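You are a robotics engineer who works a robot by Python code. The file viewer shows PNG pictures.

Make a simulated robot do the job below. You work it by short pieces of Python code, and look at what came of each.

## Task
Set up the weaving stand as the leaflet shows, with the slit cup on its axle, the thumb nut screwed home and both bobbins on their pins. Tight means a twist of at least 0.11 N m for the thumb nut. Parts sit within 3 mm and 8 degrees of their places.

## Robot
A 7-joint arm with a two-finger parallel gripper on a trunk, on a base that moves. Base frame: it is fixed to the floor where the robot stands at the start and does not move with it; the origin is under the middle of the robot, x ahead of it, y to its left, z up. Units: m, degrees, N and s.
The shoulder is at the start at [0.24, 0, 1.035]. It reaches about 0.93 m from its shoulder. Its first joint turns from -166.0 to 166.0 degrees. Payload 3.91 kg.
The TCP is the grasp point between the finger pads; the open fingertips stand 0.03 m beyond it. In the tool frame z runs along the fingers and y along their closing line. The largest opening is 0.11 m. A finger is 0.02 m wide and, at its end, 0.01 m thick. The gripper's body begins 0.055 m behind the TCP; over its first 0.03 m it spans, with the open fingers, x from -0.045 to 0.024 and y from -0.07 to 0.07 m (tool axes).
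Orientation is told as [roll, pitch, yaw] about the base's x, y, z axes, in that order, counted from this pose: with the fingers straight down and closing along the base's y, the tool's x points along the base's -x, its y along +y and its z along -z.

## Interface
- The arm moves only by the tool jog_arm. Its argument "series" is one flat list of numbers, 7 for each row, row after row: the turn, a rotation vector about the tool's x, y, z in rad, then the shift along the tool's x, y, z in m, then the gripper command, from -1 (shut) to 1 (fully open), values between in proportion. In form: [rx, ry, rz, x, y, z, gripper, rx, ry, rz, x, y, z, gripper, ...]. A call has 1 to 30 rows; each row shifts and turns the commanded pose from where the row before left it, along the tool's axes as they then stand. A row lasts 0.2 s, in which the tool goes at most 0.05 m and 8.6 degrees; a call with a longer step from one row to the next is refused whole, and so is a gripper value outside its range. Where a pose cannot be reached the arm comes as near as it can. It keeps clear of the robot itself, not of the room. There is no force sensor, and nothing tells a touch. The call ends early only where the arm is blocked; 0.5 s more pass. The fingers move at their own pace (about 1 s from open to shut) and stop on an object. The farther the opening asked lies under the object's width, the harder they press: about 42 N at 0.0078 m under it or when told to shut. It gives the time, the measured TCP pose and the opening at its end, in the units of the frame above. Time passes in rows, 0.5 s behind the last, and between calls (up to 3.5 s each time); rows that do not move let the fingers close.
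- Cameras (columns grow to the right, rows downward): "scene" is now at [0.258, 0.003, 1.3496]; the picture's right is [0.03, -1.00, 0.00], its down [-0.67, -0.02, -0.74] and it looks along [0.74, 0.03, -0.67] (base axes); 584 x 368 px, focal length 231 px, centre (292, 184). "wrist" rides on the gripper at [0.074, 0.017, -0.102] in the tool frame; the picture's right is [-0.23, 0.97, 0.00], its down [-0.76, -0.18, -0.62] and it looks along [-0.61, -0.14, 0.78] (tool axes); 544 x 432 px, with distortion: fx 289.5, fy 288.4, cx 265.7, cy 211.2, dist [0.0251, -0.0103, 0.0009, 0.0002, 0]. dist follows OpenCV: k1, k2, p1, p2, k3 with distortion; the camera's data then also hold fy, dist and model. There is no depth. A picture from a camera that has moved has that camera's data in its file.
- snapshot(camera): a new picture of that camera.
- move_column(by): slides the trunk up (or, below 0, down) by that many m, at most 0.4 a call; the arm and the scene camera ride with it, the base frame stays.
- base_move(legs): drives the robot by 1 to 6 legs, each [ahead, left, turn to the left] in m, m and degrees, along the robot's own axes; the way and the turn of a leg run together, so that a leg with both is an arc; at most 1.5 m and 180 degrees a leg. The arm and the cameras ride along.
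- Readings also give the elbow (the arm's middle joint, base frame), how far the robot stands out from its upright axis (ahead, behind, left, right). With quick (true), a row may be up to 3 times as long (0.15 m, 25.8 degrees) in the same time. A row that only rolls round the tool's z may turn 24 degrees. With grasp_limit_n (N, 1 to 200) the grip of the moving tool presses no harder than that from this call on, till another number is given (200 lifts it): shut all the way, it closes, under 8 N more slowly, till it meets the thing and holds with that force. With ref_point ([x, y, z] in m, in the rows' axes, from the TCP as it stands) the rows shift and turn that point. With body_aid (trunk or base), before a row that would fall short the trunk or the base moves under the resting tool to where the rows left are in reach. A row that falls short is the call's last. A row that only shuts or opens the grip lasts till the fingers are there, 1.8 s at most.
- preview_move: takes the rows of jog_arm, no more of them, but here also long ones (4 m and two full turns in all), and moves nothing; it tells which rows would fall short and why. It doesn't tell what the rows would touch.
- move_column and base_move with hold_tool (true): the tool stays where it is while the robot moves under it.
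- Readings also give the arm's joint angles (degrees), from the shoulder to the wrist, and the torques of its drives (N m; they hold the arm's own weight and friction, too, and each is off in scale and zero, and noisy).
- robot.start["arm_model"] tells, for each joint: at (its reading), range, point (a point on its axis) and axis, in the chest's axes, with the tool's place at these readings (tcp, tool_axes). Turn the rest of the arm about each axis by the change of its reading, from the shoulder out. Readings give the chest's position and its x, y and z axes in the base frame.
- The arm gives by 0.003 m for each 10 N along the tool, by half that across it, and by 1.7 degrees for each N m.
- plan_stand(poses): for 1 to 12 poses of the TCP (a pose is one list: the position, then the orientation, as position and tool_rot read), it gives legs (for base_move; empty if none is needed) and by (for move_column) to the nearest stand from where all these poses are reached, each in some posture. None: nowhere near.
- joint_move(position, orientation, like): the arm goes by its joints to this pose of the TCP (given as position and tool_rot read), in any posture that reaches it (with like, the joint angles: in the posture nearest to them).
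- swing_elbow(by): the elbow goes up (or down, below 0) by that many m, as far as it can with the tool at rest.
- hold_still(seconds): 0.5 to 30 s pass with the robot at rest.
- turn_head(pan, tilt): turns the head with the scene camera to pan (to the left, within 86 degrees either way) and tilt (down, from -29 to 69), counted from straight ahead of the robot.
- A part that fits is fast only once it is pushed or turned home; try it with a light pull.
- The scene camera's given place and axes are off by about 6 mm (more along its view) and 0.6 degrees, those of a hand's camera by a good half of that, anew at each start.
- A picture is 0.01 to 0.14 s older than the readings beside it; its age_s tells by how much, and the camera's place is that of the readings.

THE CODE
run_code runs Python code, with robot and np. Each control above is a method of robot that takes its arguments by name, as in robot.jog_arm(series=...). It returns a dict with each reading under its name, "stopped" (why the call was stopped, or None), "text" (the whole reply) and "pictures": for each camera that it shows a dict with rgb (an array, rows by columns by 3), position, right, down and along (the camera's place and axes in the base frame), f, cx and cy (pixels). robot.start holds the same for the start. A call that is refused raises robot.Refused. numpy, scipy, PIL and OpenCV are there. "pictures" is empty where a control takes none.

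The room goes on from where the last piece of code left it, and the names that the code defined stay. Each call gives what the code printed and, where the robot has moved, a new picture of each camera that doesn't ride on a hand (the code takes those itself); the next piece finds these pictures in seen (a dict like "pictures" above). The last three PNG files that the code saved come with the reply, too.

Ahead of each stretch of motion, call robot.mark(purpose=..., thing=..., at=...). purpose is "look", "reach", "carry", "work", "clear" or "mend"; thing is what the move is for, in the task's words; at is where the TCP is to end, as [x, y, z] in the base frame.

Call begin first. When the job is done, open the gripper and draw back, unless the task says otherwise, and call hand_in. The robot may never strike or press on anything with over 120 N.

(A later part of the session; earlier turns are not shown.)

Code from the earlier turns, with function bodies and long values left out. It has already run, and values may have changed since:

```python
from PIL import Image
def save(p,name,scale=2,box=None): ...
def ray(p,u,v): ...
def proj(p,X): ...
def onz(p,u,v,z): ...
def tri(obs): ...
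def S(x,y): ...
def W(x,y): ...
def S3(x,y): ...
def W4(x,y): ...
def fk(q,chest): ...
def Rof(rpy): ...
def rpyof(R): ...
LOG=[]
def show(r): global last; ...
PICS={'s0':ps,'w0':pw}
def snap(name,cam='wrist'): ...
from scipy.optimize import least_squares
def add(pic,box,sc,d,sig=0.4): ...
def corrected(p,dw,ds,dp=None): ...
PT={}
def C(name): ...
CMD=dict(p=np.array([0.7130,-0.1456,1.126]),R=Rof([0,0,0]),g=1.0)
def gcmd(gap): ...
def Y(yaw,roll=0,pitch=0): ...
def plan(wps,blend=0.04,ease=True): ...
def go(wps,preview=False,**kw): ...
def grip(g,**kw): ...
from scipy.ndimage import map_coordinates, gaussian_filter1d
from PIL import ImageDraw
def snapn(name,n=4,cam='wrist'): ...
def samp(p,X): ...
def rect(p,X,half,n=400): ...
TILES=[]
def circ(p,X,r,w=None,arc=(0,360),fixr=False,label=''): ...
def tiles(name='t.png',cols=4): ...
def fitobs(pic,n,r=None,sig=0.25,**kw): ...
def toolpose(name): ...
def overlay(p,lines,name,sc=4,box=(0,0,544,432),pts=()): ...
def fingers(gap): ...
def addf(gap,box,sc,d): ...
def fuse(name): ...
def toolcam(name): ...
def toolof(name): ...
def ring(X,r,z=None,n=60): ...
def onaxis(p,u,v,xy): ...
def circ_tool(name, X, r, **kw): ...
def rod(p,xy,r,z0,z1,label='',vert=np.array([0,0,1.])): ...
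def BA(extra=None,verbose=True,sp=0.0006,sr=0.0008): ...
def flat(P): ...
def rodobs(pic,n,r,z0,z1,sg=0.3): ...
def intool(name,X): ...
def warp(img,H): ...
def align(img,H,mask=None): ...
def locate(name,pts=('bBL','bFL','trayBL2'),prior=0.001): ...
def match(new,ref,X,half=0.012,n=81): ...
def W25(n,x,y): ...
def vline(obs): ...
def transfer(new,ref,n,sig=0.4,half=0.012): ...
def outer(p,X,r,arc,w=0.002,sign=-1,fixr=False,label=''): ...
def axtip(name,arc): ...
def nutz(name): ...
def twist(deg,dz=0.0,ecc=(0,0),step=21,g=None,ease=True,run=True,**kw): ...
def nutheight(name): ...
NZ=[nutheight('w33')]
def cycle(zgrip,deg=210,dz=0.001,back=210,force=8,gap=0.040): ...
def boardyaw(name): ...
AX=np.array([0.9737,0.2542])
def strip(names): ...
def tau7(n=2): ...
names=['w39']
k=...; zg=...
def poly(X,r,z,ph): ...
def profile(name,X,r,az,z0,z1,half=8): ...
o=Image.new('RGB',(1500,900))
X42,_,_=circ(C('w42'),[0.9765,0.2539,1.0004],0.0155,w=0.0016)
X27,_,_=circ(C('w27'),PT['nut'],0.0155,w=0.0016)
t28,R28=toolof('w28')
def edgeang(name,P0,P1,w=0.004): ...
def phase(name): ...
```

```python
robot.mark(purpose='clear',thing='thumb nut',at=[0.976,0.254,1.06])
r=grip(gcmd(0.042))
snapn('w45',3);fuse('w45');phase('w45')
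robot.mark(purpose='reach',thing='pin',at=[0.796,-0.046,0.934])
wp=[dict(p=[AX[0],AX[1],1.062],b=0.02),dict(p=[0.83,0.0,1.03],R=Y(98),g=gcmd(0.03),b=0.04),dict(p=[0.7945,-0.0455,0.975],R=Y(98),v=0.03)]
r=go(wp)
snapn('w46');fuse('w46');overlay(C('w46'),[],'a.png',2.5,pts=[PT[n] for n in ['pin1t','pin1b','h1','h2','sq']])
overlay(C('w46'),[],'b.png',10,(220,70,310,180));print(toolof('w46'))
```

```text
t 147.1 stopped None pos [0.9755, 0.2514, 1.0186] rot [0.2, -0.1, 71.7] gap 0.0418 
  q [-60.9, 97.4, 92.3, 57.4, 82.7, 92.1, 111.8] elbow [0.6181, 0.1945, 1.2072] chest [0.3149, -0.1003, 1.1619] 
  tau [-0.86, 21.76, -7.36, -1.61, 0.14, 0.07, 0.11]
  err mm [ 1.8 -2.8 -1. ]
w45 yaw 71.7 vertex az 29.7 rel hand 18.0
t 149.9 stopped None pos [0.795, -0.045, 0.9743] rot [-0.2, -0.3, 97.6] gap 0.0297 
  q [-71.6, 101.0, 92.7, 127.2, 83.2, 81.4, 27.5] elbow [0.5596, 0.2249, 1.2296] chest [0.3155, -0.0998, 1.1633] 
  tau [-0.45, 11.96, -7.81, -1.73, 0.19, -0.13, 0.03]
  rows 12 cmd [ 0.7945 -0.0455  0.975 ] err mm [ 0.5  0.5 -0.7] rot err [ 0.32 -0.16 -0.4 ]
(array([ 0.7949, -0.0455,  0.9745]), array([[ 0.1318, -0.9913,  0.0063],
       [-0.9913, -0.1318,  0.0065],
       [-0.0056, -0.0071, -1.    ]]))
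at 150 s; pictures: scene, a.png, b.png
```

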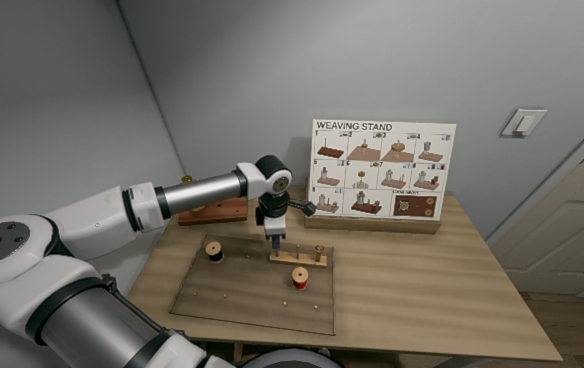

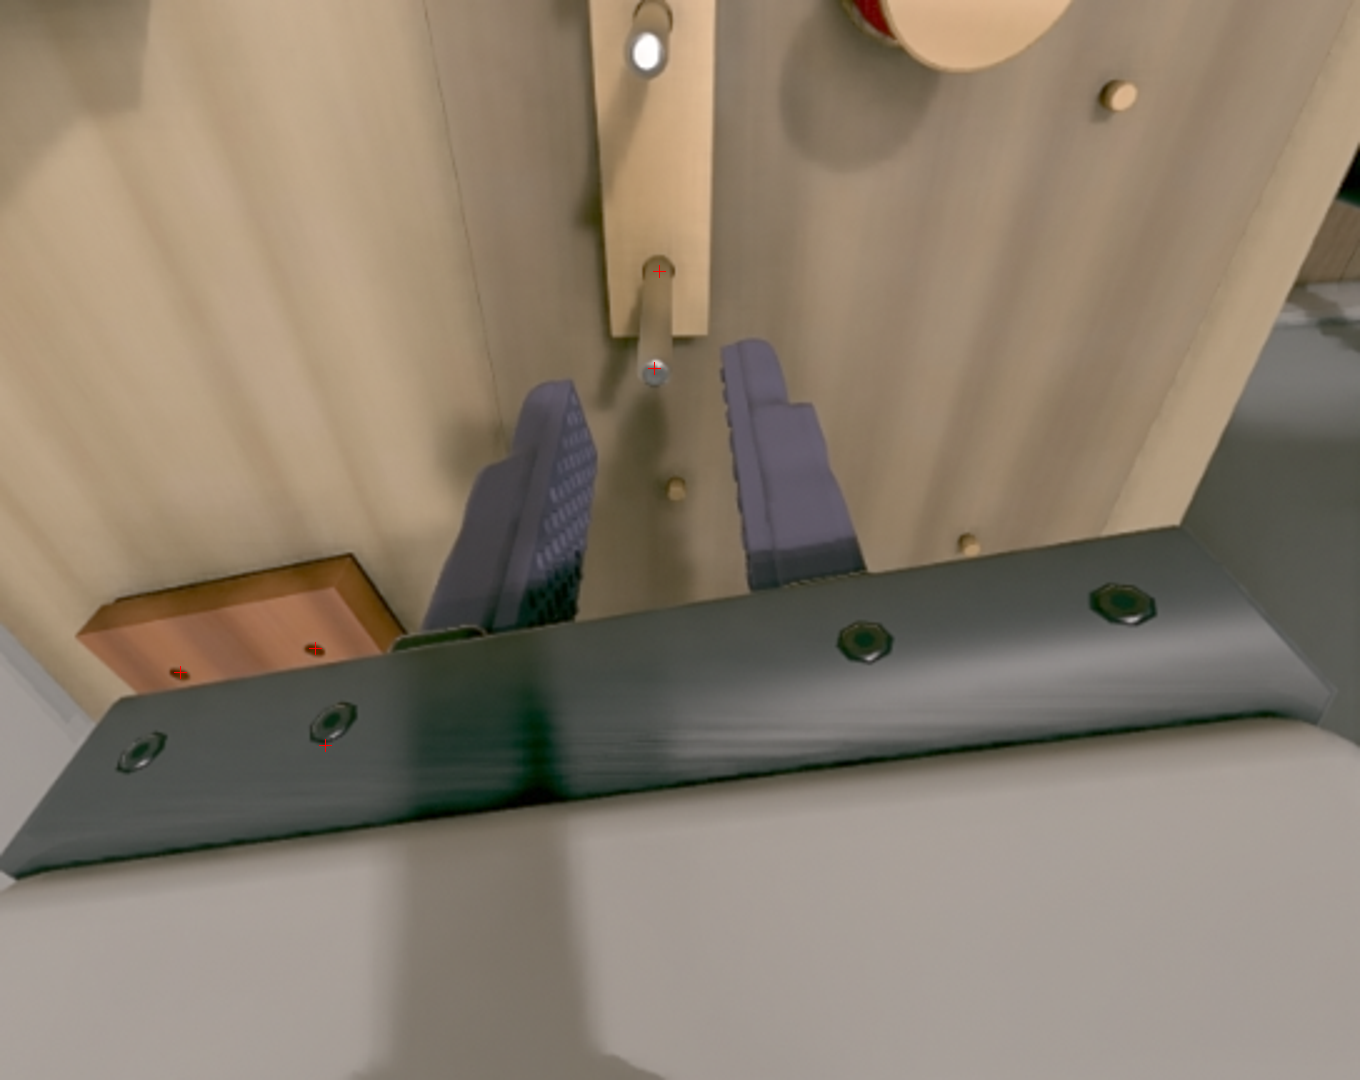

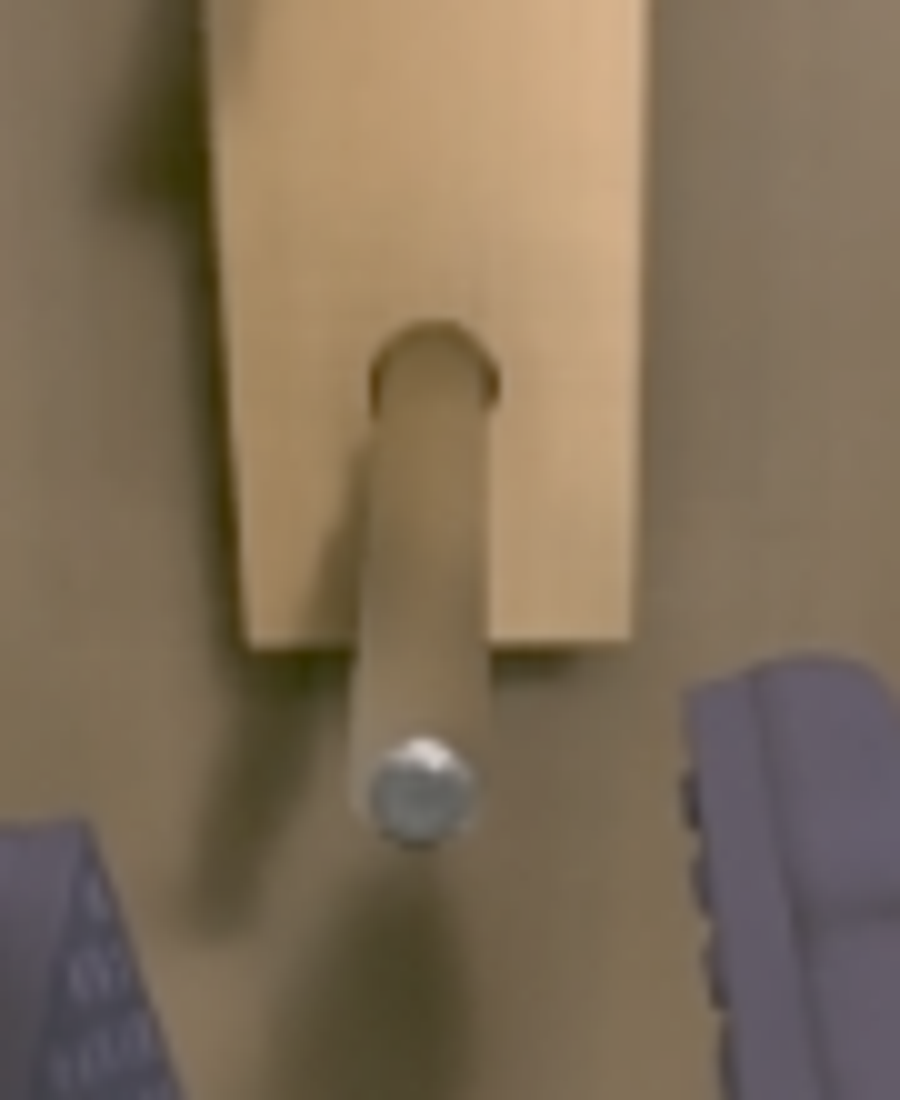

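```python
add('w46',(220,70),10,dict(pin1t=(421,799),pin1b=(435,386),rackFL=(632,641)),0.3)
add('w46',(0,0),2.5,dict(pin2t=(646,52),pin2b=(653,20),peg1=(1121,96),h1=(179,674),h2=(315,650),bBR=(78,635)),0.5)
BA(extra=flat,verbose=['pin1t','pin1b','pin2t','pin2b','h1','h2','sq','red'])
t,R=toolof('w46');print(t,intool('w46',PT['pin1t']),intool('w46',PT['pin1b']))
```

```text
dw [ 0.0021  0.0032 -0.0023 -0.0021  0.     -0.0039] +- [0.0002 0.0007 0.001  0.0014 0.0011 0.001 ] cost 64.1
red [ 0.7236 -0.1141  0.8979] [0.6 0.4 1.7]
pin2t [ 0.7906 -0.106   0.9296] [0.5 0.4 1.4]
pin1t [ 0.7952 -0.0463  0.9306] [0.5 0.5 1.5]
pin1b [ 0.7954 -0.046   0.866 ] [0.5 0.4 1.5]
pin2b [ 0.7906 -0.106   0.8659] [0.5 0.4 1.5]
sq [0.9877 0.1794 0.8637] [0.4 0.4 1.3]
h1 [1.0313 0.1183 0.8638] [0.4 0.5 1.3]
h2 [0.964  0.1082 0.8638] [0.4 0.5 1.3]
bad {('w1', 'pin1t'): array([1.5, 0.4]), ('w29', 'slv2'): array([ 1.4, -0.5])}
[ 0.7947 -0.0454  0.9743] [ 0.0012 -0.0001  0.0436] [0.0014 0.0001 0.1083]
at 150 s; pictures: none, as the robot has not moved
```

```python
p=CMD['p']+[0.0004,-0.0008,0];p[2]=0.9355
r=go([dict(p=p,v=0.025,g=gcmd(0.022))])
r=grip(-1,grasp_limit_n=25)
snapn('w47');fuse('w47');print(toolof('w47'))
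overlay(toolcam('w47'),[],'b.png',10,(220,90,310,220))
if 0.004<r['finger_gap']<0.010:
    robot.mark(purpose='carry',thing='pin',at=[1.031,0.118,0.935])
    H1=PT['h1']
    wp=[dict(p=[p[0],p[1],0.962],v=0.02,b=0),dict(p=[p[0],p[1],0.99],b=0.02),dict(p=[1.01,0.105,0.99],b=0.02),dict(p=[H1[0]-0.002,H1[1]+0.001,0.966],v=0.02)]
    go(wp,preview=True)
    r=go(wp)
    snapn('w48');fuse('w48');print(toolof('w48'));overlay(C('w48'),[],'a.png',10,(220,70,310,220),pts=[H1])
    overlay(C('w48'),[],'c.png',2,pts=[PT[n] for n in ['h1','h2','sq']])
```

```text
t 151.4 stopped None pos [0.795, -0.0461, 0.935] rot [-0.1, -0.3, 97.6] gap 0.0248 
  q [-70.3, 98.3, 98.2, 126.8, 88.4, 78.7, 26.6] elbow [0.5673, 0.2251, 1.2089] chest [0.3155, -0.0999, 1.1632] 
  tau [-0.67, 12.49, -7.84, -0.98, 0.14, -0.04, 0.06]
  rows 3 cmd [ 0.7949 -0.0463  0.9355] err mm [ 0.1  0.2 -0.5] rot err [ 0.31 -0.06 -0.4 ]
t 152.5 stopped None pos [0.7948, -0.0462, 0.9349] rot [0.0, -0.3, 97.6] gap 0.0073 
  q [-70.3, 98.3, 98.2, 126.8, 88.4, 78.7, 26.6] elbow [0.5673, 0.2251, 1.2089] chest [0.3155, -0.0999, 1.1632] 
  tau [-0.92, 12.84, -8.07, -1.06, 0.06, -0.01, 0.09]
  err mm [-0.1  0.1 -0.6]
(array([ 0.7949, -0.0463,  0.9345]), array([[ 0.1343, -0.9909,  0.0007],
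       [-0.9909, -0.1343,  0.003 ],
       [-0.0029, -0.0011, -1.    ]]))
11 rows every row is in reach
t 155.1 stopped None pos [1.0305, 0.1184, 0.9662] rot [0.0, -0.3, 97.6] gap 0.0072 
  q [-50.4, 95.0, 97.0, 62.2, 82.4, 86.2, 71.1] elbow [0.6711, 0.1522, 1.1907] chest [0.3157, -0.0999, 1.1632] 
  tau [-1.62, 21.1, -7.64, -1.36, 0.22, -0.06, 0.04]
  rows 11 cmd [1.0293 0.1193 0.966 ] err mm [ 1.2 -0.9  0.2] rot err [ 0.3   0.04 -0.4 ]
(array([1.0301, 0.1174, 0.9659]), array([[ 0.132 , -0.9912, -0.0003],
       [-0.9912, -0.132 ,  0.0025],
       [-0.0025,  0.    , -1.    ]]))
at 155 s; pictures: scene, b.png, a.png, c.png
```

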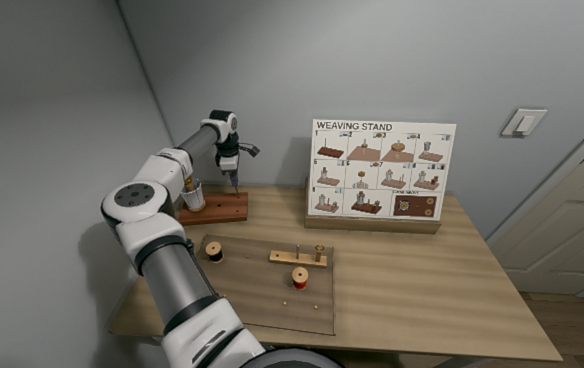

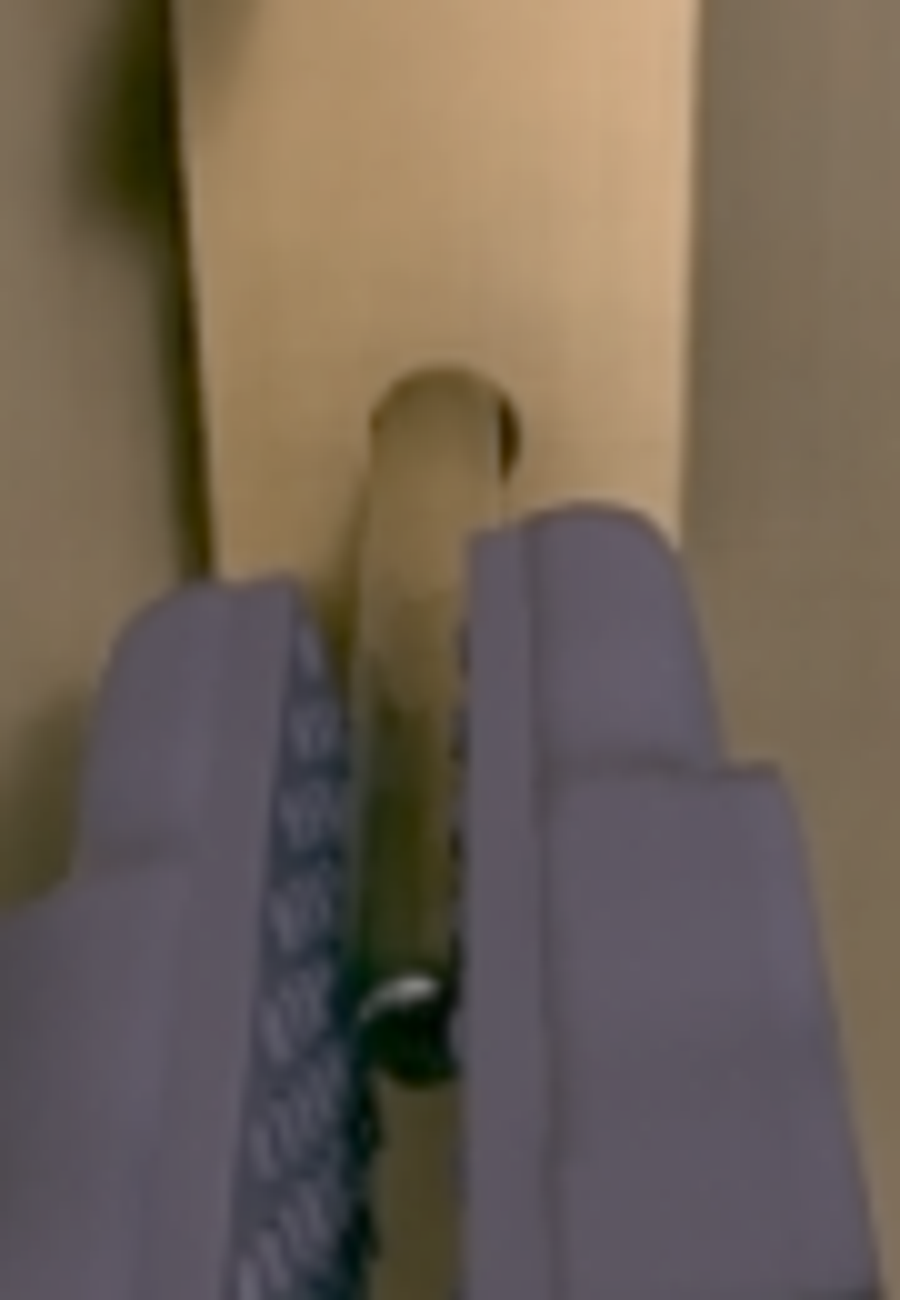

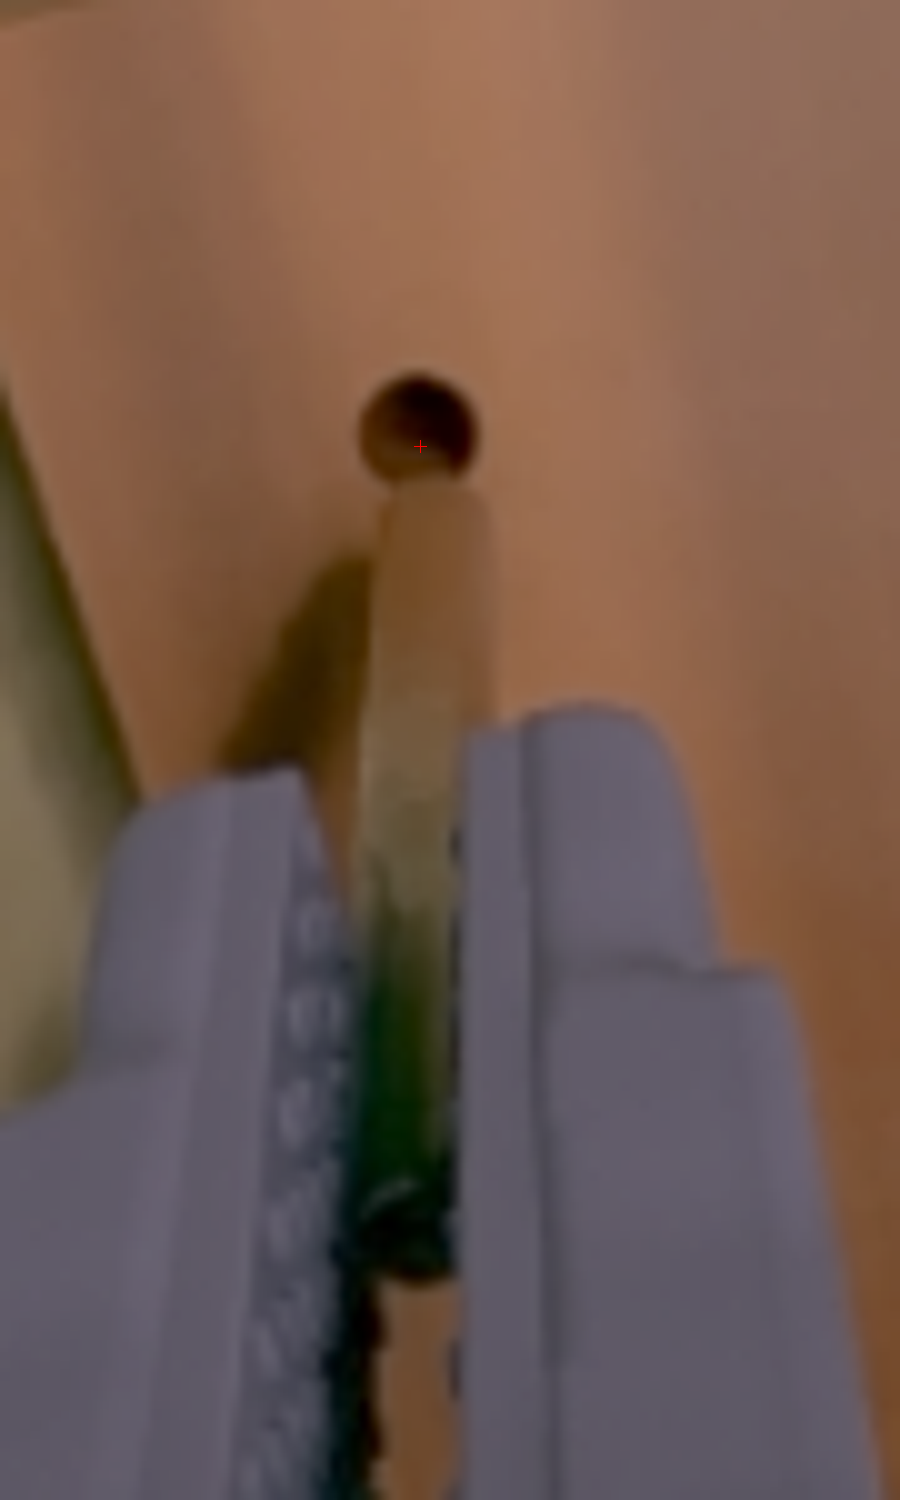

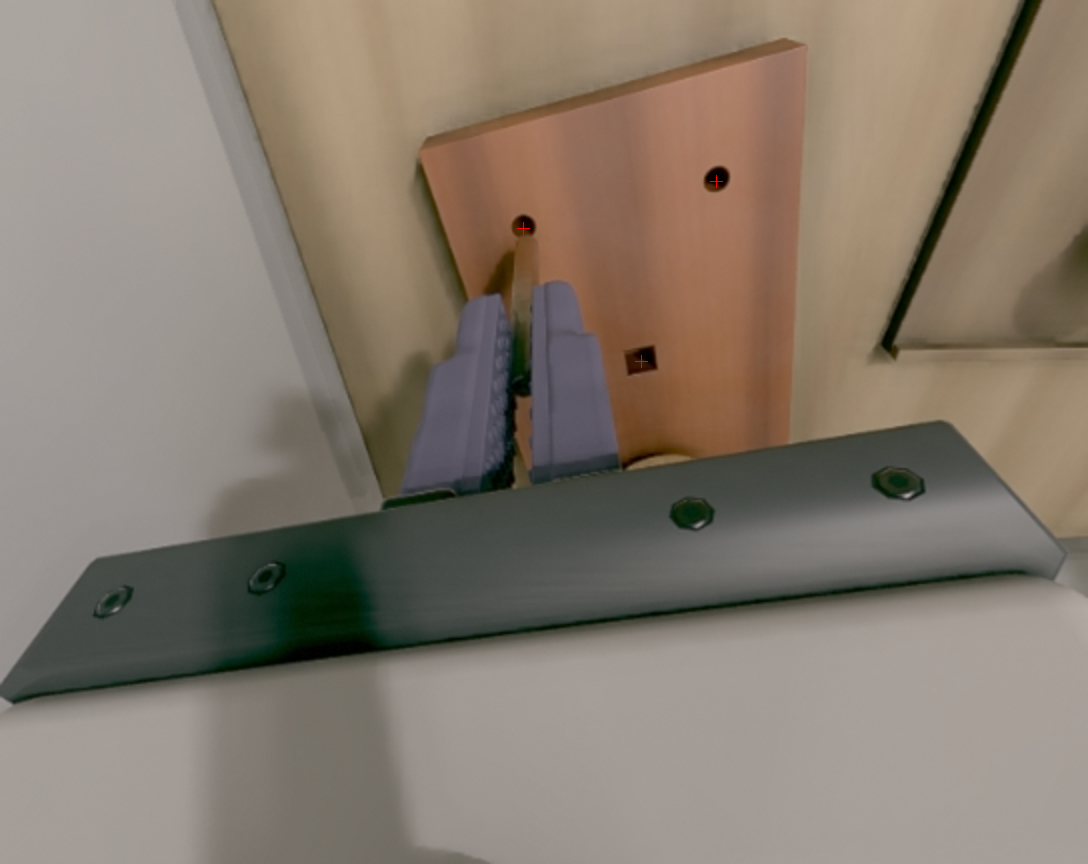

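```python
def toolz(name,box,sc,x,y,z): return onz(toolcam(name),box[0]+(x+.5)/sc-.5,box[1]+(y+.5)/sc-.5,z)
print('pin top',toolz('w47',(220,90),10,412,1035,0.0039),'rack hole',toolz('w47',(220,90),10,446,438,0.0685),'pin at rack',toolz('w47',(220,90),10,436,432,0.0685))
for z in (0.080,0.084,0.088): print('end near edge',z,toolz('w48',(220,70),10,436,478,z))
Xr,rr,_=rod(toolcam('w48'),[0,0],0.004,0.066,0.080);print('rod',Xr,rr)
H,rr,_=circ(C('w48'),PT['h1'],0.0043,arc=(150,390),fixr=False);print(H,rr,intool('w48',H))
H2,rr,_=circ(C('w48'),PT['h2'],0.0043);print(H2,rr)
X,rr,_=circ(C('w47'),PT['pin1b'],0.0047,arc=(170,370),w=0.001);print(X,rr,intool('w47',X))
tiles()
```

```text
pin top [-0.0014 -0.0006  0.0039] rack hole [-0.0009  0.0007  0.0685] pin at rack [-0.0003  0.0002  0.0685]
end near edge 0.08 [0.0051 0.0014 0.08  ]
end near edge 0.084 [0.0036 0.001  0.084 ]
end near edge 0.088 [0.0021 0.0006 0.088 ]
rod [-0.      0.0001  0.073 ] 0.0040999999999999995
[1.0314 0.1176 0.8638] 0.004351395331090862 [ 0.0003 -0.0013  0.1021]
[0.9641 0.1075 0.8638] 0.004316052420179703
[ 0.7943 -0.0453  0.866 ] 0.004781474269069247 [-0.0009  0.0006  0.0686]
at 155 s; pictures: t.png
```

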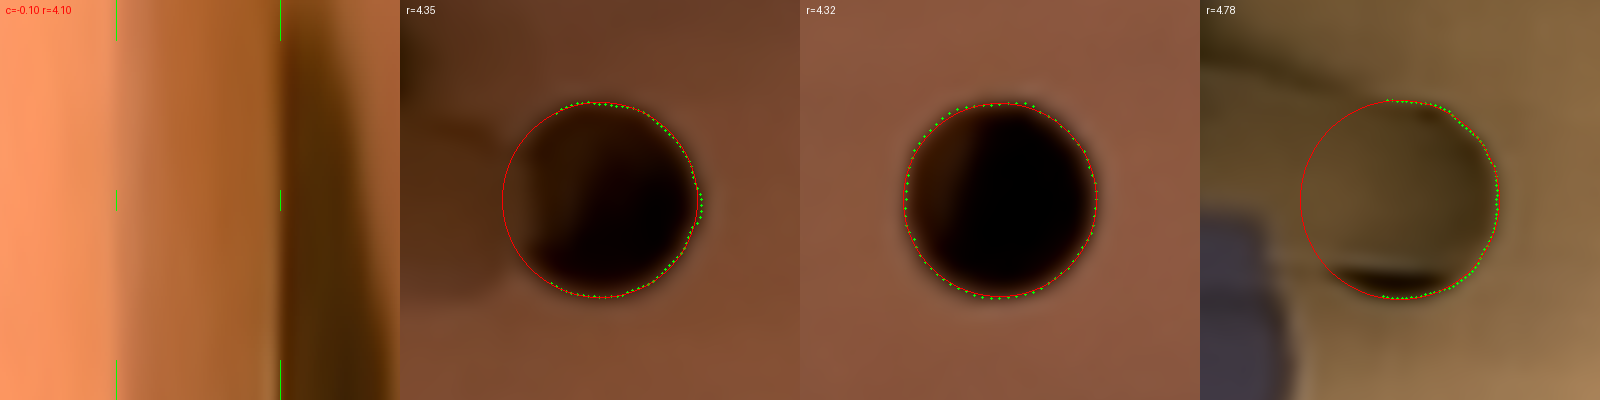

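```python
q=CMD['p']+[0.0014,-0.0009,0]
r=go([dict(p=[q[0],q[1],0.954],v=0.010,b=0),dict(p=[q[0],q[1],0.942],v=0.005)])
snapn('w49');fuse('w49');print(toolof('w49')[0]);overlay(C('w49'),[],'a.png',10,(220,70,310,220))
```

```text
t 156.5 stopped None pos [1.0321, 0.118, 0.9403] rot [0.0, -0.3, 97.6] gap 0.0072 
  q [-49.9, 93.1, 98.1, 61.7, 83.6, 84.4, 71.1] elbow [0.6716, 0.1526, 1.177] chest [0.3155, -0.0999, 1.1633] 
  tau [-1.23, 21.19, -7.6, -1.35, 0.28, -0.14, 0.03]
  rows 6 cmd [1.0307 0.1184 0.942 ] err mm [ 1.4 -0.4 -1.7] rot err [ 0.3   0.04 -0.4 ]
[1.0315 0.118  0.9404]
at 157 s; pictures: scene, a.png
```

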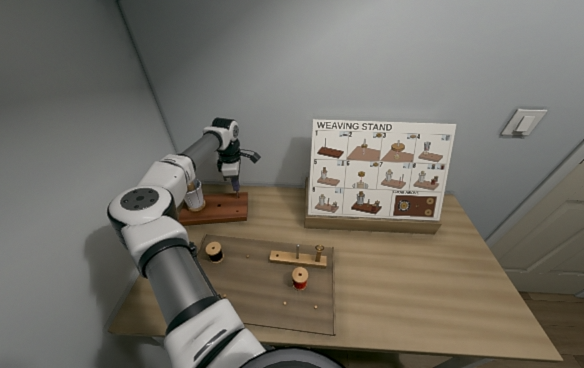

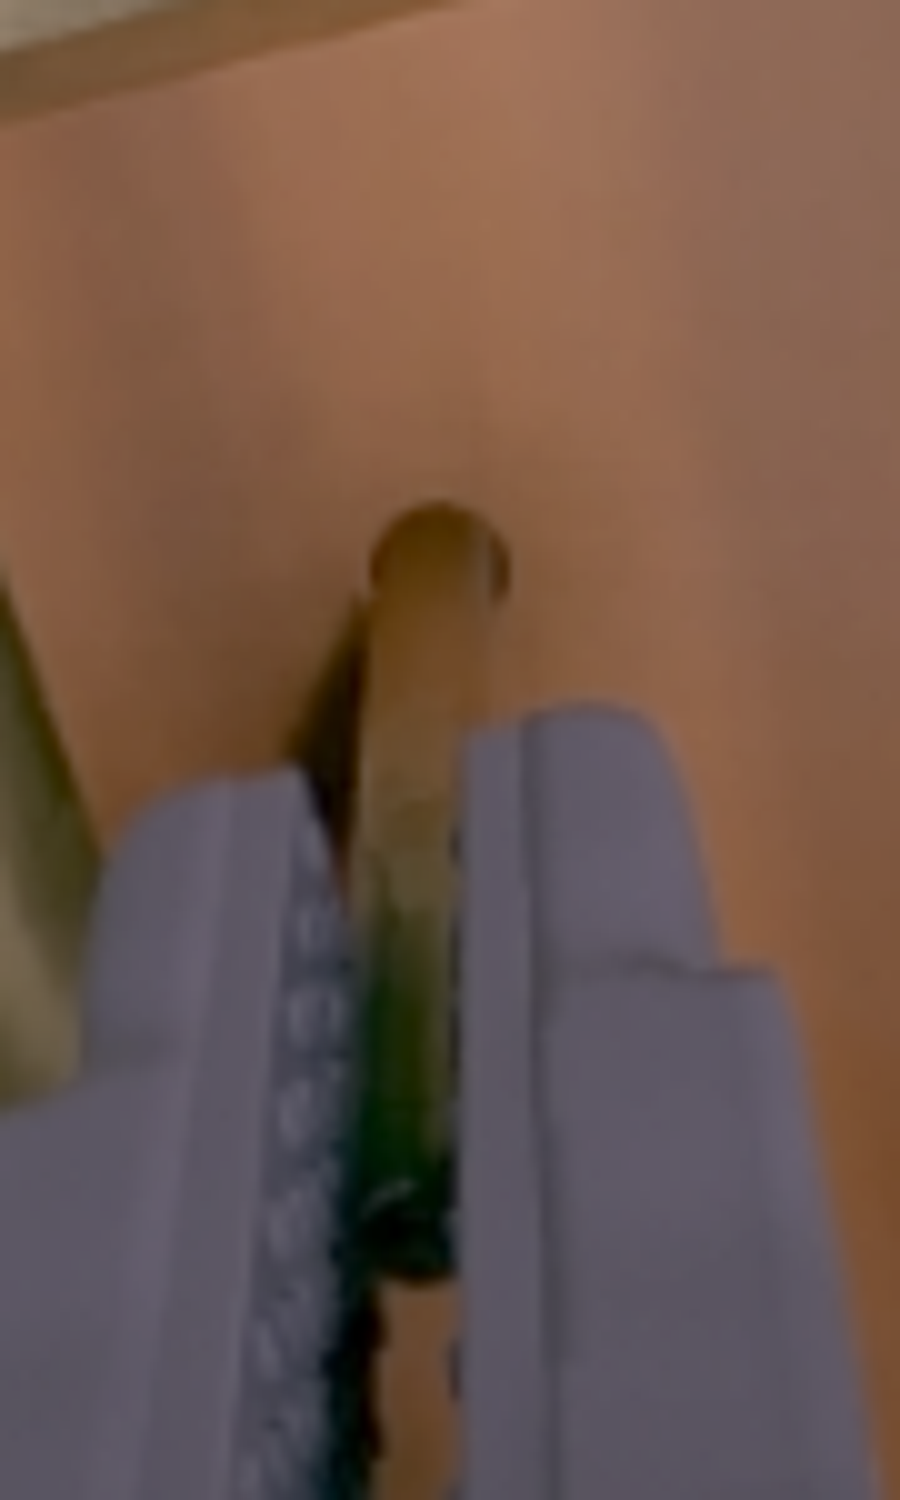

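```python
r=go([dict(p=[q[0],q[1],0.929],v=0.005)])
snapn('w50',2);fuse('w50');print(toolof('w50')[0]);overlay(C('w50'),[],'a.png',8,(220,70,310,220))
```

```text
t 157.6 stopped None pos [1.0322, 0.1175, 0.9319] rot [0.0, -0.2, 97.7] gap 0.0072 
  q [-49.7, 92.4, 98.6, 61.3, 84.0, 83.8, 71.2] elbow [0.6709, 0.153, 1.1701] chest [0.3135, -0.1012, 1.1631] 
  tau [-0.6, 16.22, -5.09, -1.3, 0.31, -0.59, 0.11]
  rows 4 cmd [1.0307 0.1184 0.929 ] err mm [ 1.5 -0.9  2.9] rot err [ 0.2   0.03 -0.3 ]
[1.0319 0.1179 0.9321]
at 158 s; pictures: scene, a.png
```

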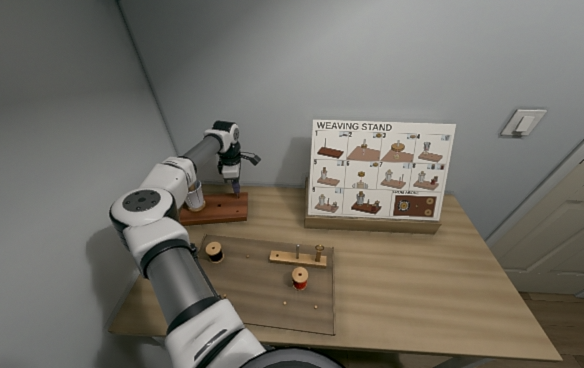

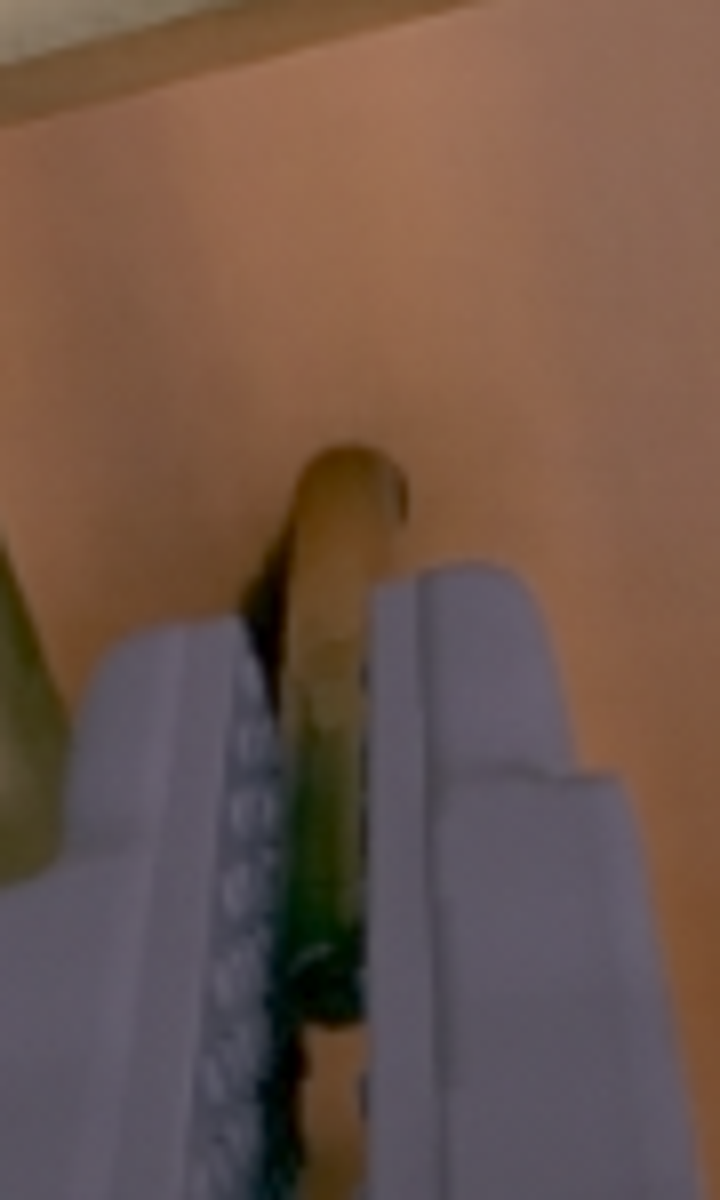

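```python
r=go([dict(p=[q[0]-0.0003,q[1],0.9215],v=0.004)])
snapn('w51',2);fuse('w51');print(toolof('w51')[0]);overlay(C('w51'),[],'a.png',8,(220,70,310,220))
for nm in ('w49','w50','w51'):
    X,rr,uv=circ(C(nm),PT['h2'],0.0043);print(nm,X,np.round(uv,2))
TILES.clear()
```

```text
t 158.3 stopped None pos [1.0318, 0.1174, 0.9318] rot [-0.3, -0.2, 97.7] gap 0.0072 
  q [-49.8, 92.3, 98.6, 61.4, 84.1, 83.5, 71.1] elbow [0.6709, 0.153, 1.1701] chest [0.3126, -0.1013, 1.1638] 
  tau [-1.08, 8.74, -1.22, -0.53, 0.37, -0.55, 0.05]
  rows 3 cmd [1.0304 0.1184 0.9215] err mm [ 1.4 -1.  10.3] rot err [ 0.24 -0.27 -0.3 ]
clock: 158.3
position: [1.0318, 0.1174, 0.9318]
tool_rot: [-0.3, -0.2, 97.7]
finger_gap: 0.0072
joint angles: [-49.8, 92.3, 98.6, 61.4, 84.1, 83.5, 71.1]
joint torques: [-1.08, 8.74, -1.22, -0.53, 0.37, -0.55, 0.05]
elbow: [0.6709, 0.153, 1.1701]
joints allow a turn about the tool's z of: [100.0, -240.0]
trunk travel left (down, up): [-0.676, 0.007]
robot x, y, heading: [0.1769, -0.0982, -0.0]
stands out: [0.915, 0.34, 0.34, 0.34]
chest position: [0.3126, -0.1013, 1.1638]
chest axes: [[1.0, -0.0002, 0.0021], [0.0002, 1.0, 0.0005], [-0.0021, -0.0005, 1.0]]
head pan, tilt: [2.0, 41.9]
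[1.0316 0.1179 0.9327]
w49 [0.9644 0.1079 0.8638] [370.17 101.21]
w50 [0.9646 0.1078 0.8638] [374.12 105.94]
w51 [0.9644 0.1083 0.8638] [374.33 106.13]
at 158 s; pictures: scene, a.png
```

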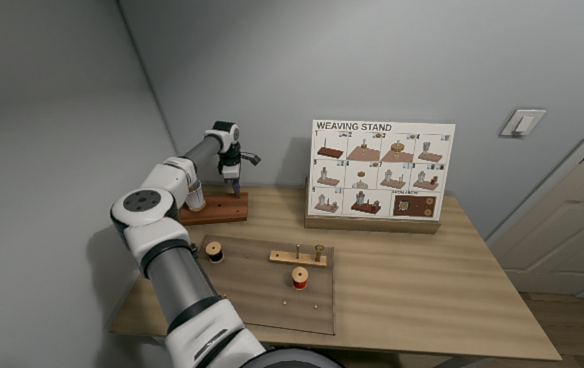

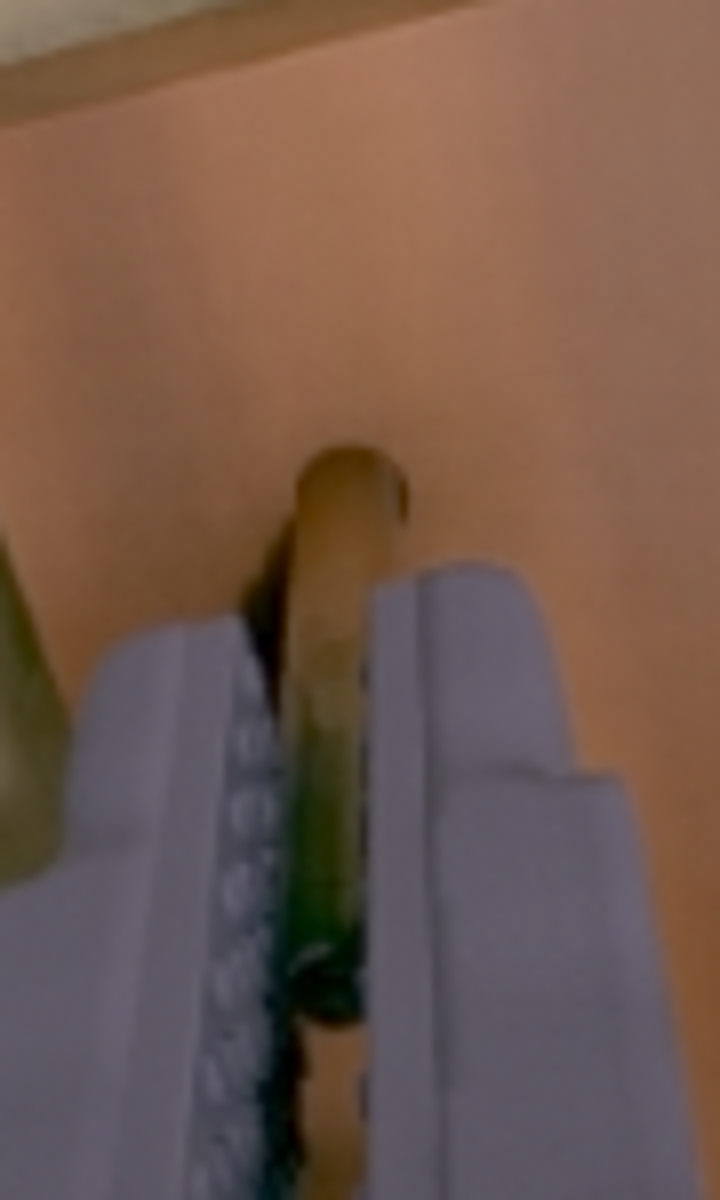

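```python
r=go([dict(p=[q[0]-0.0003,q[1],0.9355],v=0.007)])
snapn('w52',2);fuse('w52');X,rr,uv=circ(C('w52'),PT['h2'],0.0043);print(toolof('w52')[0],np.round(uv,2));TILES.clear()
```

```text
t 159.4 stopped None pos [1.0312, 0.1167, 0.935] rot [0.0, -0.2, 97.6] gap 0.0072 
  q [-49.9, 92.7, 98.4, 61.8, 83.8, 83.9, 71.0] elbow [0.6742, 0.1495, 1.1747] chest [0.3155, -0.0999, 1.1637] 
  tau [-1.18, 21.55, -7.89, -1.24, 0.12, -0.01, 0.08]
  rows 3 cmd [1.0304 0.1184 0.9355] err mm [ 0.8 -1.7 -0.5] rot err [ 0.2   0.03 -0.4 ]
[1.0312 0.1172 0.9355] [373.23 104.79]
at 159 s; pictures: scene
```

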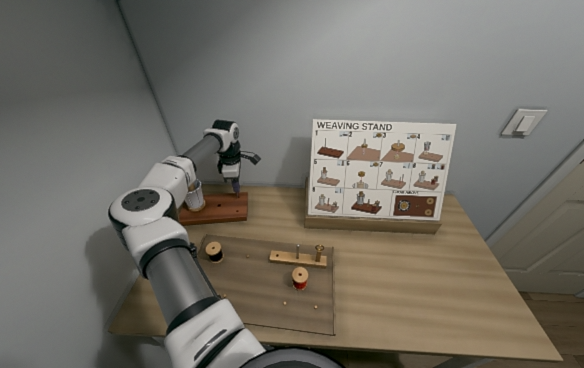

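```python
r=go([dict(p=[q[0]-0.0003,q[1],0.9315],v=0.005)])
robot.mark(purpose='clear',thing='pin',at=[1.03,0.118,0.985])
r=grip(gcmd(0.026))
robot.mark(purpose='reach',thing='second pin',at=[0.7906,-0.106,0.934])
wp=[dict(p=[q[0],q[1],0.99],b=0.015),dict(p=[0.815,-0.085,0.995],b=0.025),dict(p=[0.7902,-0.1058,0.972],v=0.025)]
r=go(wp)
snapn('w53');fuse('w53');overlay(C('w53'),[],'a.png',2.5,pts=[PT[n] for n in ['pin2t','pin2b','pin1b','red']])
t,R=toolof('w53')
Xt,rr,_=circ(C('w53'),PT['pin2t'],0.0028,w=0.001);Xb,rr2,_=circ(C('w53'),PT['pin2b'],0.0047,arc=(170,370),w=0.001);print(t,Xt,rr,Xb,rr2,intool('w53',Xt),intool('w53',Xb));tiles()
```

```text
t 159.9 stopped None pos [1.0314, 0.1179, 0.9335] rot [-0.2, -0.2, 97.8] gap 0.0072 
  q [-49.9, 92.5, 98.6, 61.7, 84.0, 83.7, 71.1] elbow [0.6745, 0.1511, 1.1766] chest [0.3152, -0.1, 1.164] 
  tau [-1.07, 18.5, -6.36, -1.06, 0.23, -0.14, 0.05]
  rows 2 cmd [1.0304 0.1184 0.9315] err mm [ 1.  -0.5  2. ] rot err [ 0.23 -0.17 -0.2 ]
t 160.7 stopped None pos [1.0313, 0.1183, 0.9315] rot [-0.1, -0.2, 97.6] gap 0.0259 
  q [-50.0, 92.4, 98.6, 61.8, 84.0, 83.5, 71.0] elbow [0.6741, 0.1538, 1.172] chest [0.3155, -0.0999, 1.1638] 
  tau [-1.21, 21.01, -7.74, -1.32, 0.16, -0.04, 0.08]
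  err mm [ 0.9 -0.1  0. ]
t 163.3 stopped None pos [0.791, -0.1049, 0.97] rot [-0.1, -0.2, 97.7] gap 0.0259 
  q [-63.2, 101.9, 93.1, 128.5, 82.8, 80.4, 18.0] elbow [0.6052, 0.1976, 1.2305] chest [0.3148, -0.1009, 1.1596] 
  tau [-0.46, 11.78, -7.75, -1.88, 0.06, -0.04, 0.09]
  rows 11 cmd [ 0.7902 -0.1058  0.972 ] err mm [ 0.8  0.9 -2. ] rot err [ 0.21 -0.07 -0.3 ]
[ 0.7907 -0.1051  0.9706] [ 0.7902 -0.1046  0.9296] 0.0029417224674105195 [ 0.7904 -0.1051  0.8659] 0.004914517454267129 [-0.0004  0.0006  0.041 ] [0.0004 0.0007 0.1046]
at 163 s; pictures: scene, a.png, t.png
```

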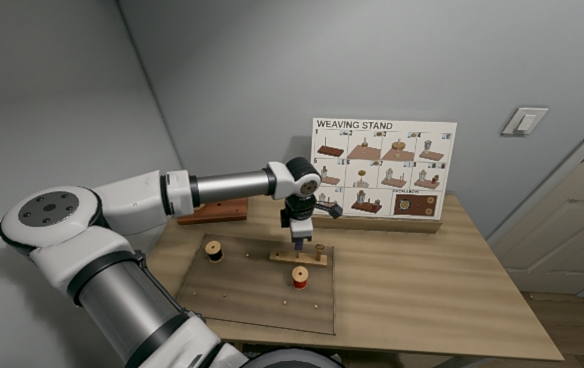

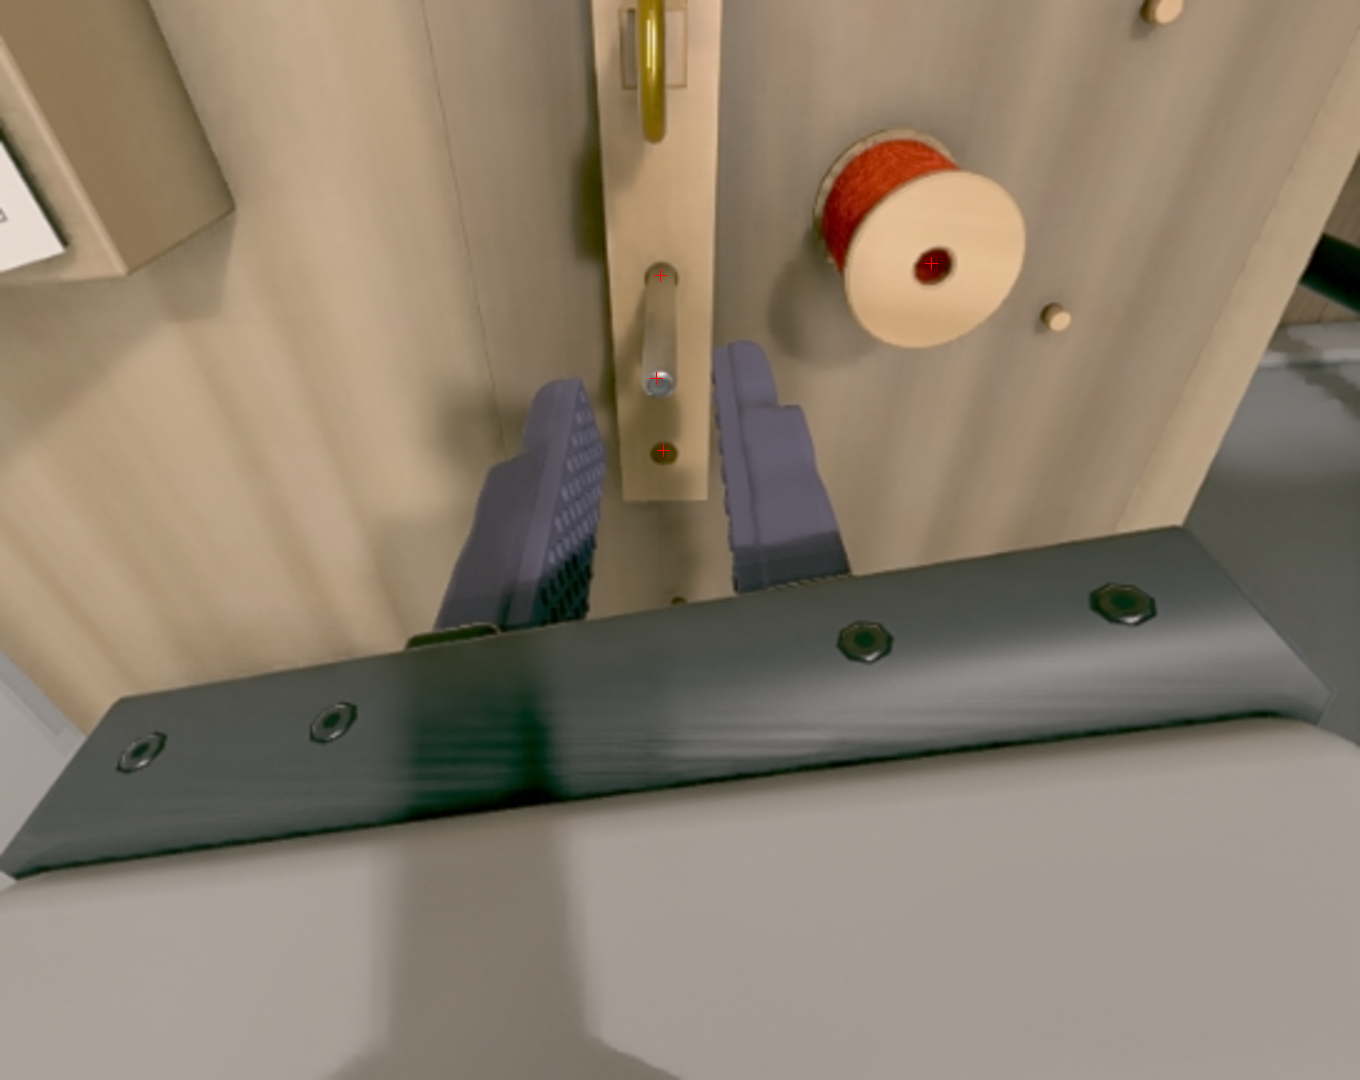

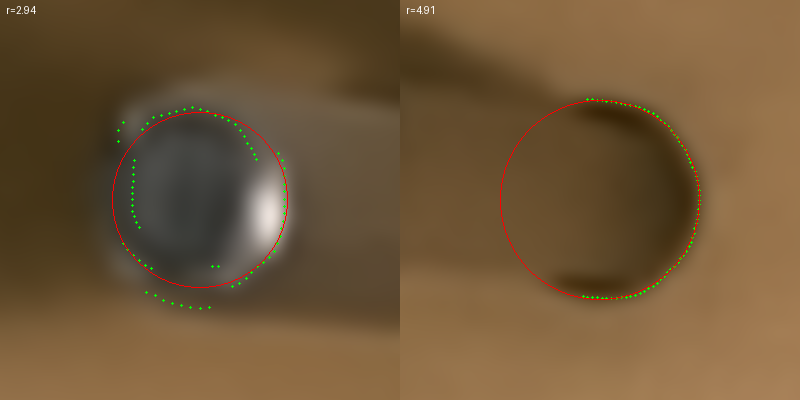

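```python
p=CMD['p']+[-0.0005,-0.0001,0];p[2]=0.9358
r=go([dict(p=p,v=0.025)])
r=grip(-1,grasp_limit_n=25)
snapn('w54');fuse('w54');print(toolof('w54')[0])
X,rr,_=circ(C('w54'),PT['pin2b'],0.0047,arc=(170,370),w=0.001);print('rack hole',X,rr,intool('w54',X))
overlay(toolcam('w54'),[],'b.png',10,(220,90,310,220))
if 0.004<r['finger_gap']<0.010:
    robot.mark(purpose='carry',thing='second pin',at=[0.964,0.108,0.932])
    wp=[dict(p=[p[0],p[1],0.962],v=0.02,b=0),dict(p=[p[0],p[1],0.99],b=0.02),dict(p=[0.95,0.092,0.99],b=0.02),dict(p=[0.9631,0.1083,0.964],v=0.02)]
    r=go(wp)
    snapn('w55');fuse('w55');print(toolof('w55'));overlay(C('w55'),[],'a.png',10,(220,70,310,220))
    Xr,rr,_=rod(toolcam('w55'),[0,0],0.004,0.066,0.080);print('rod',Xr,rr)
    H,rr,_=circ(C('w55'),PT['h2'],0.0043,arc=(150,390));print(H,rr,intool('w55',H))
tiles()
```

```text
t 164.5 stopped None pos [0.7903, -0.1045, 0.934] rot [-0.1, -0.2, 97.5] gap 0.0259 
  q [-62.3, 99.6, 98.2, 128.6, 87.7, 77.9, 17.0] elbow [0.61, 0.2008, 1.2176] chest [0.3148, -0.1009, 1.1596] 
  tau [-1.53, 12.94, -8.15, -0.75, 0.09, 0.02, 0.05]
  rows 3 cmd [ 0.7897 -0.1059  0.9358] err mm [ 0.6  1.4 -1.8] rot err [ 0.21 -0.07 -0.5 ]
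t 165.9 stopped None pos [0.7903, -0.1045, 0.9341] rot [-0.1, -0.2, 97.5] gap 0.007 
  q [-62.3, 99.6, 98.2, 128.6, 87.7, 77.9, 17.0] elbow [0.61, 0.2008, 1.2176] chest [0.3149, -0.1009, 1.1596] 
  tau [-1.01, 12.39, -7.98, -0.97, 0.16, -0.03, 0.08]
  err mm [ 0.6  1.4 -1.7]
[ 0.7908 -0.1053  0.9338]
rack hole [ 0.791  -0.1052  0.8659] 0.005008448774364106 [ 0.0001 -0.0001  0.0679]
t 168.6 stopped None pos [0.964, 0.1074, 0.9629] rot [-0.1, -0.1, 97.7] gap 0.007 
  q [-61.7, 97.0, 96.7, 82.7, 82.4, 84.4, 62.2] elbow [0.6142, 0.1992, 1.2021] chest [0.3149, -0.1009, 1.1596] 
  tau [-1.03, 18.25, -8.78, -1.4, 0.2, -0.11, 0.1]
  rows 11 cmd [0.9631 0.1083 0.964 ] err mm [ 0.9 -0.9 -1.1] rot err [ 0.11 -0.09 -0.3 ]
(array([0.9642, 0.108 , 0.9627]), array([[ 0.134 , -0.991 ,  0.0016],
       [-0.991 , -0.134 ,  0.0025],
       [-0.0023, -0.0019, -1.    ]]))
rod [ 0.0001 -0.0004  0.073 ] 0.00405
[0.9638 0.1086 0.8638] 0.004415868477193534 [-0.0005  0.0005  0.0989]
at 169 s; pictures: scene, b.png, a.png, t.png
```

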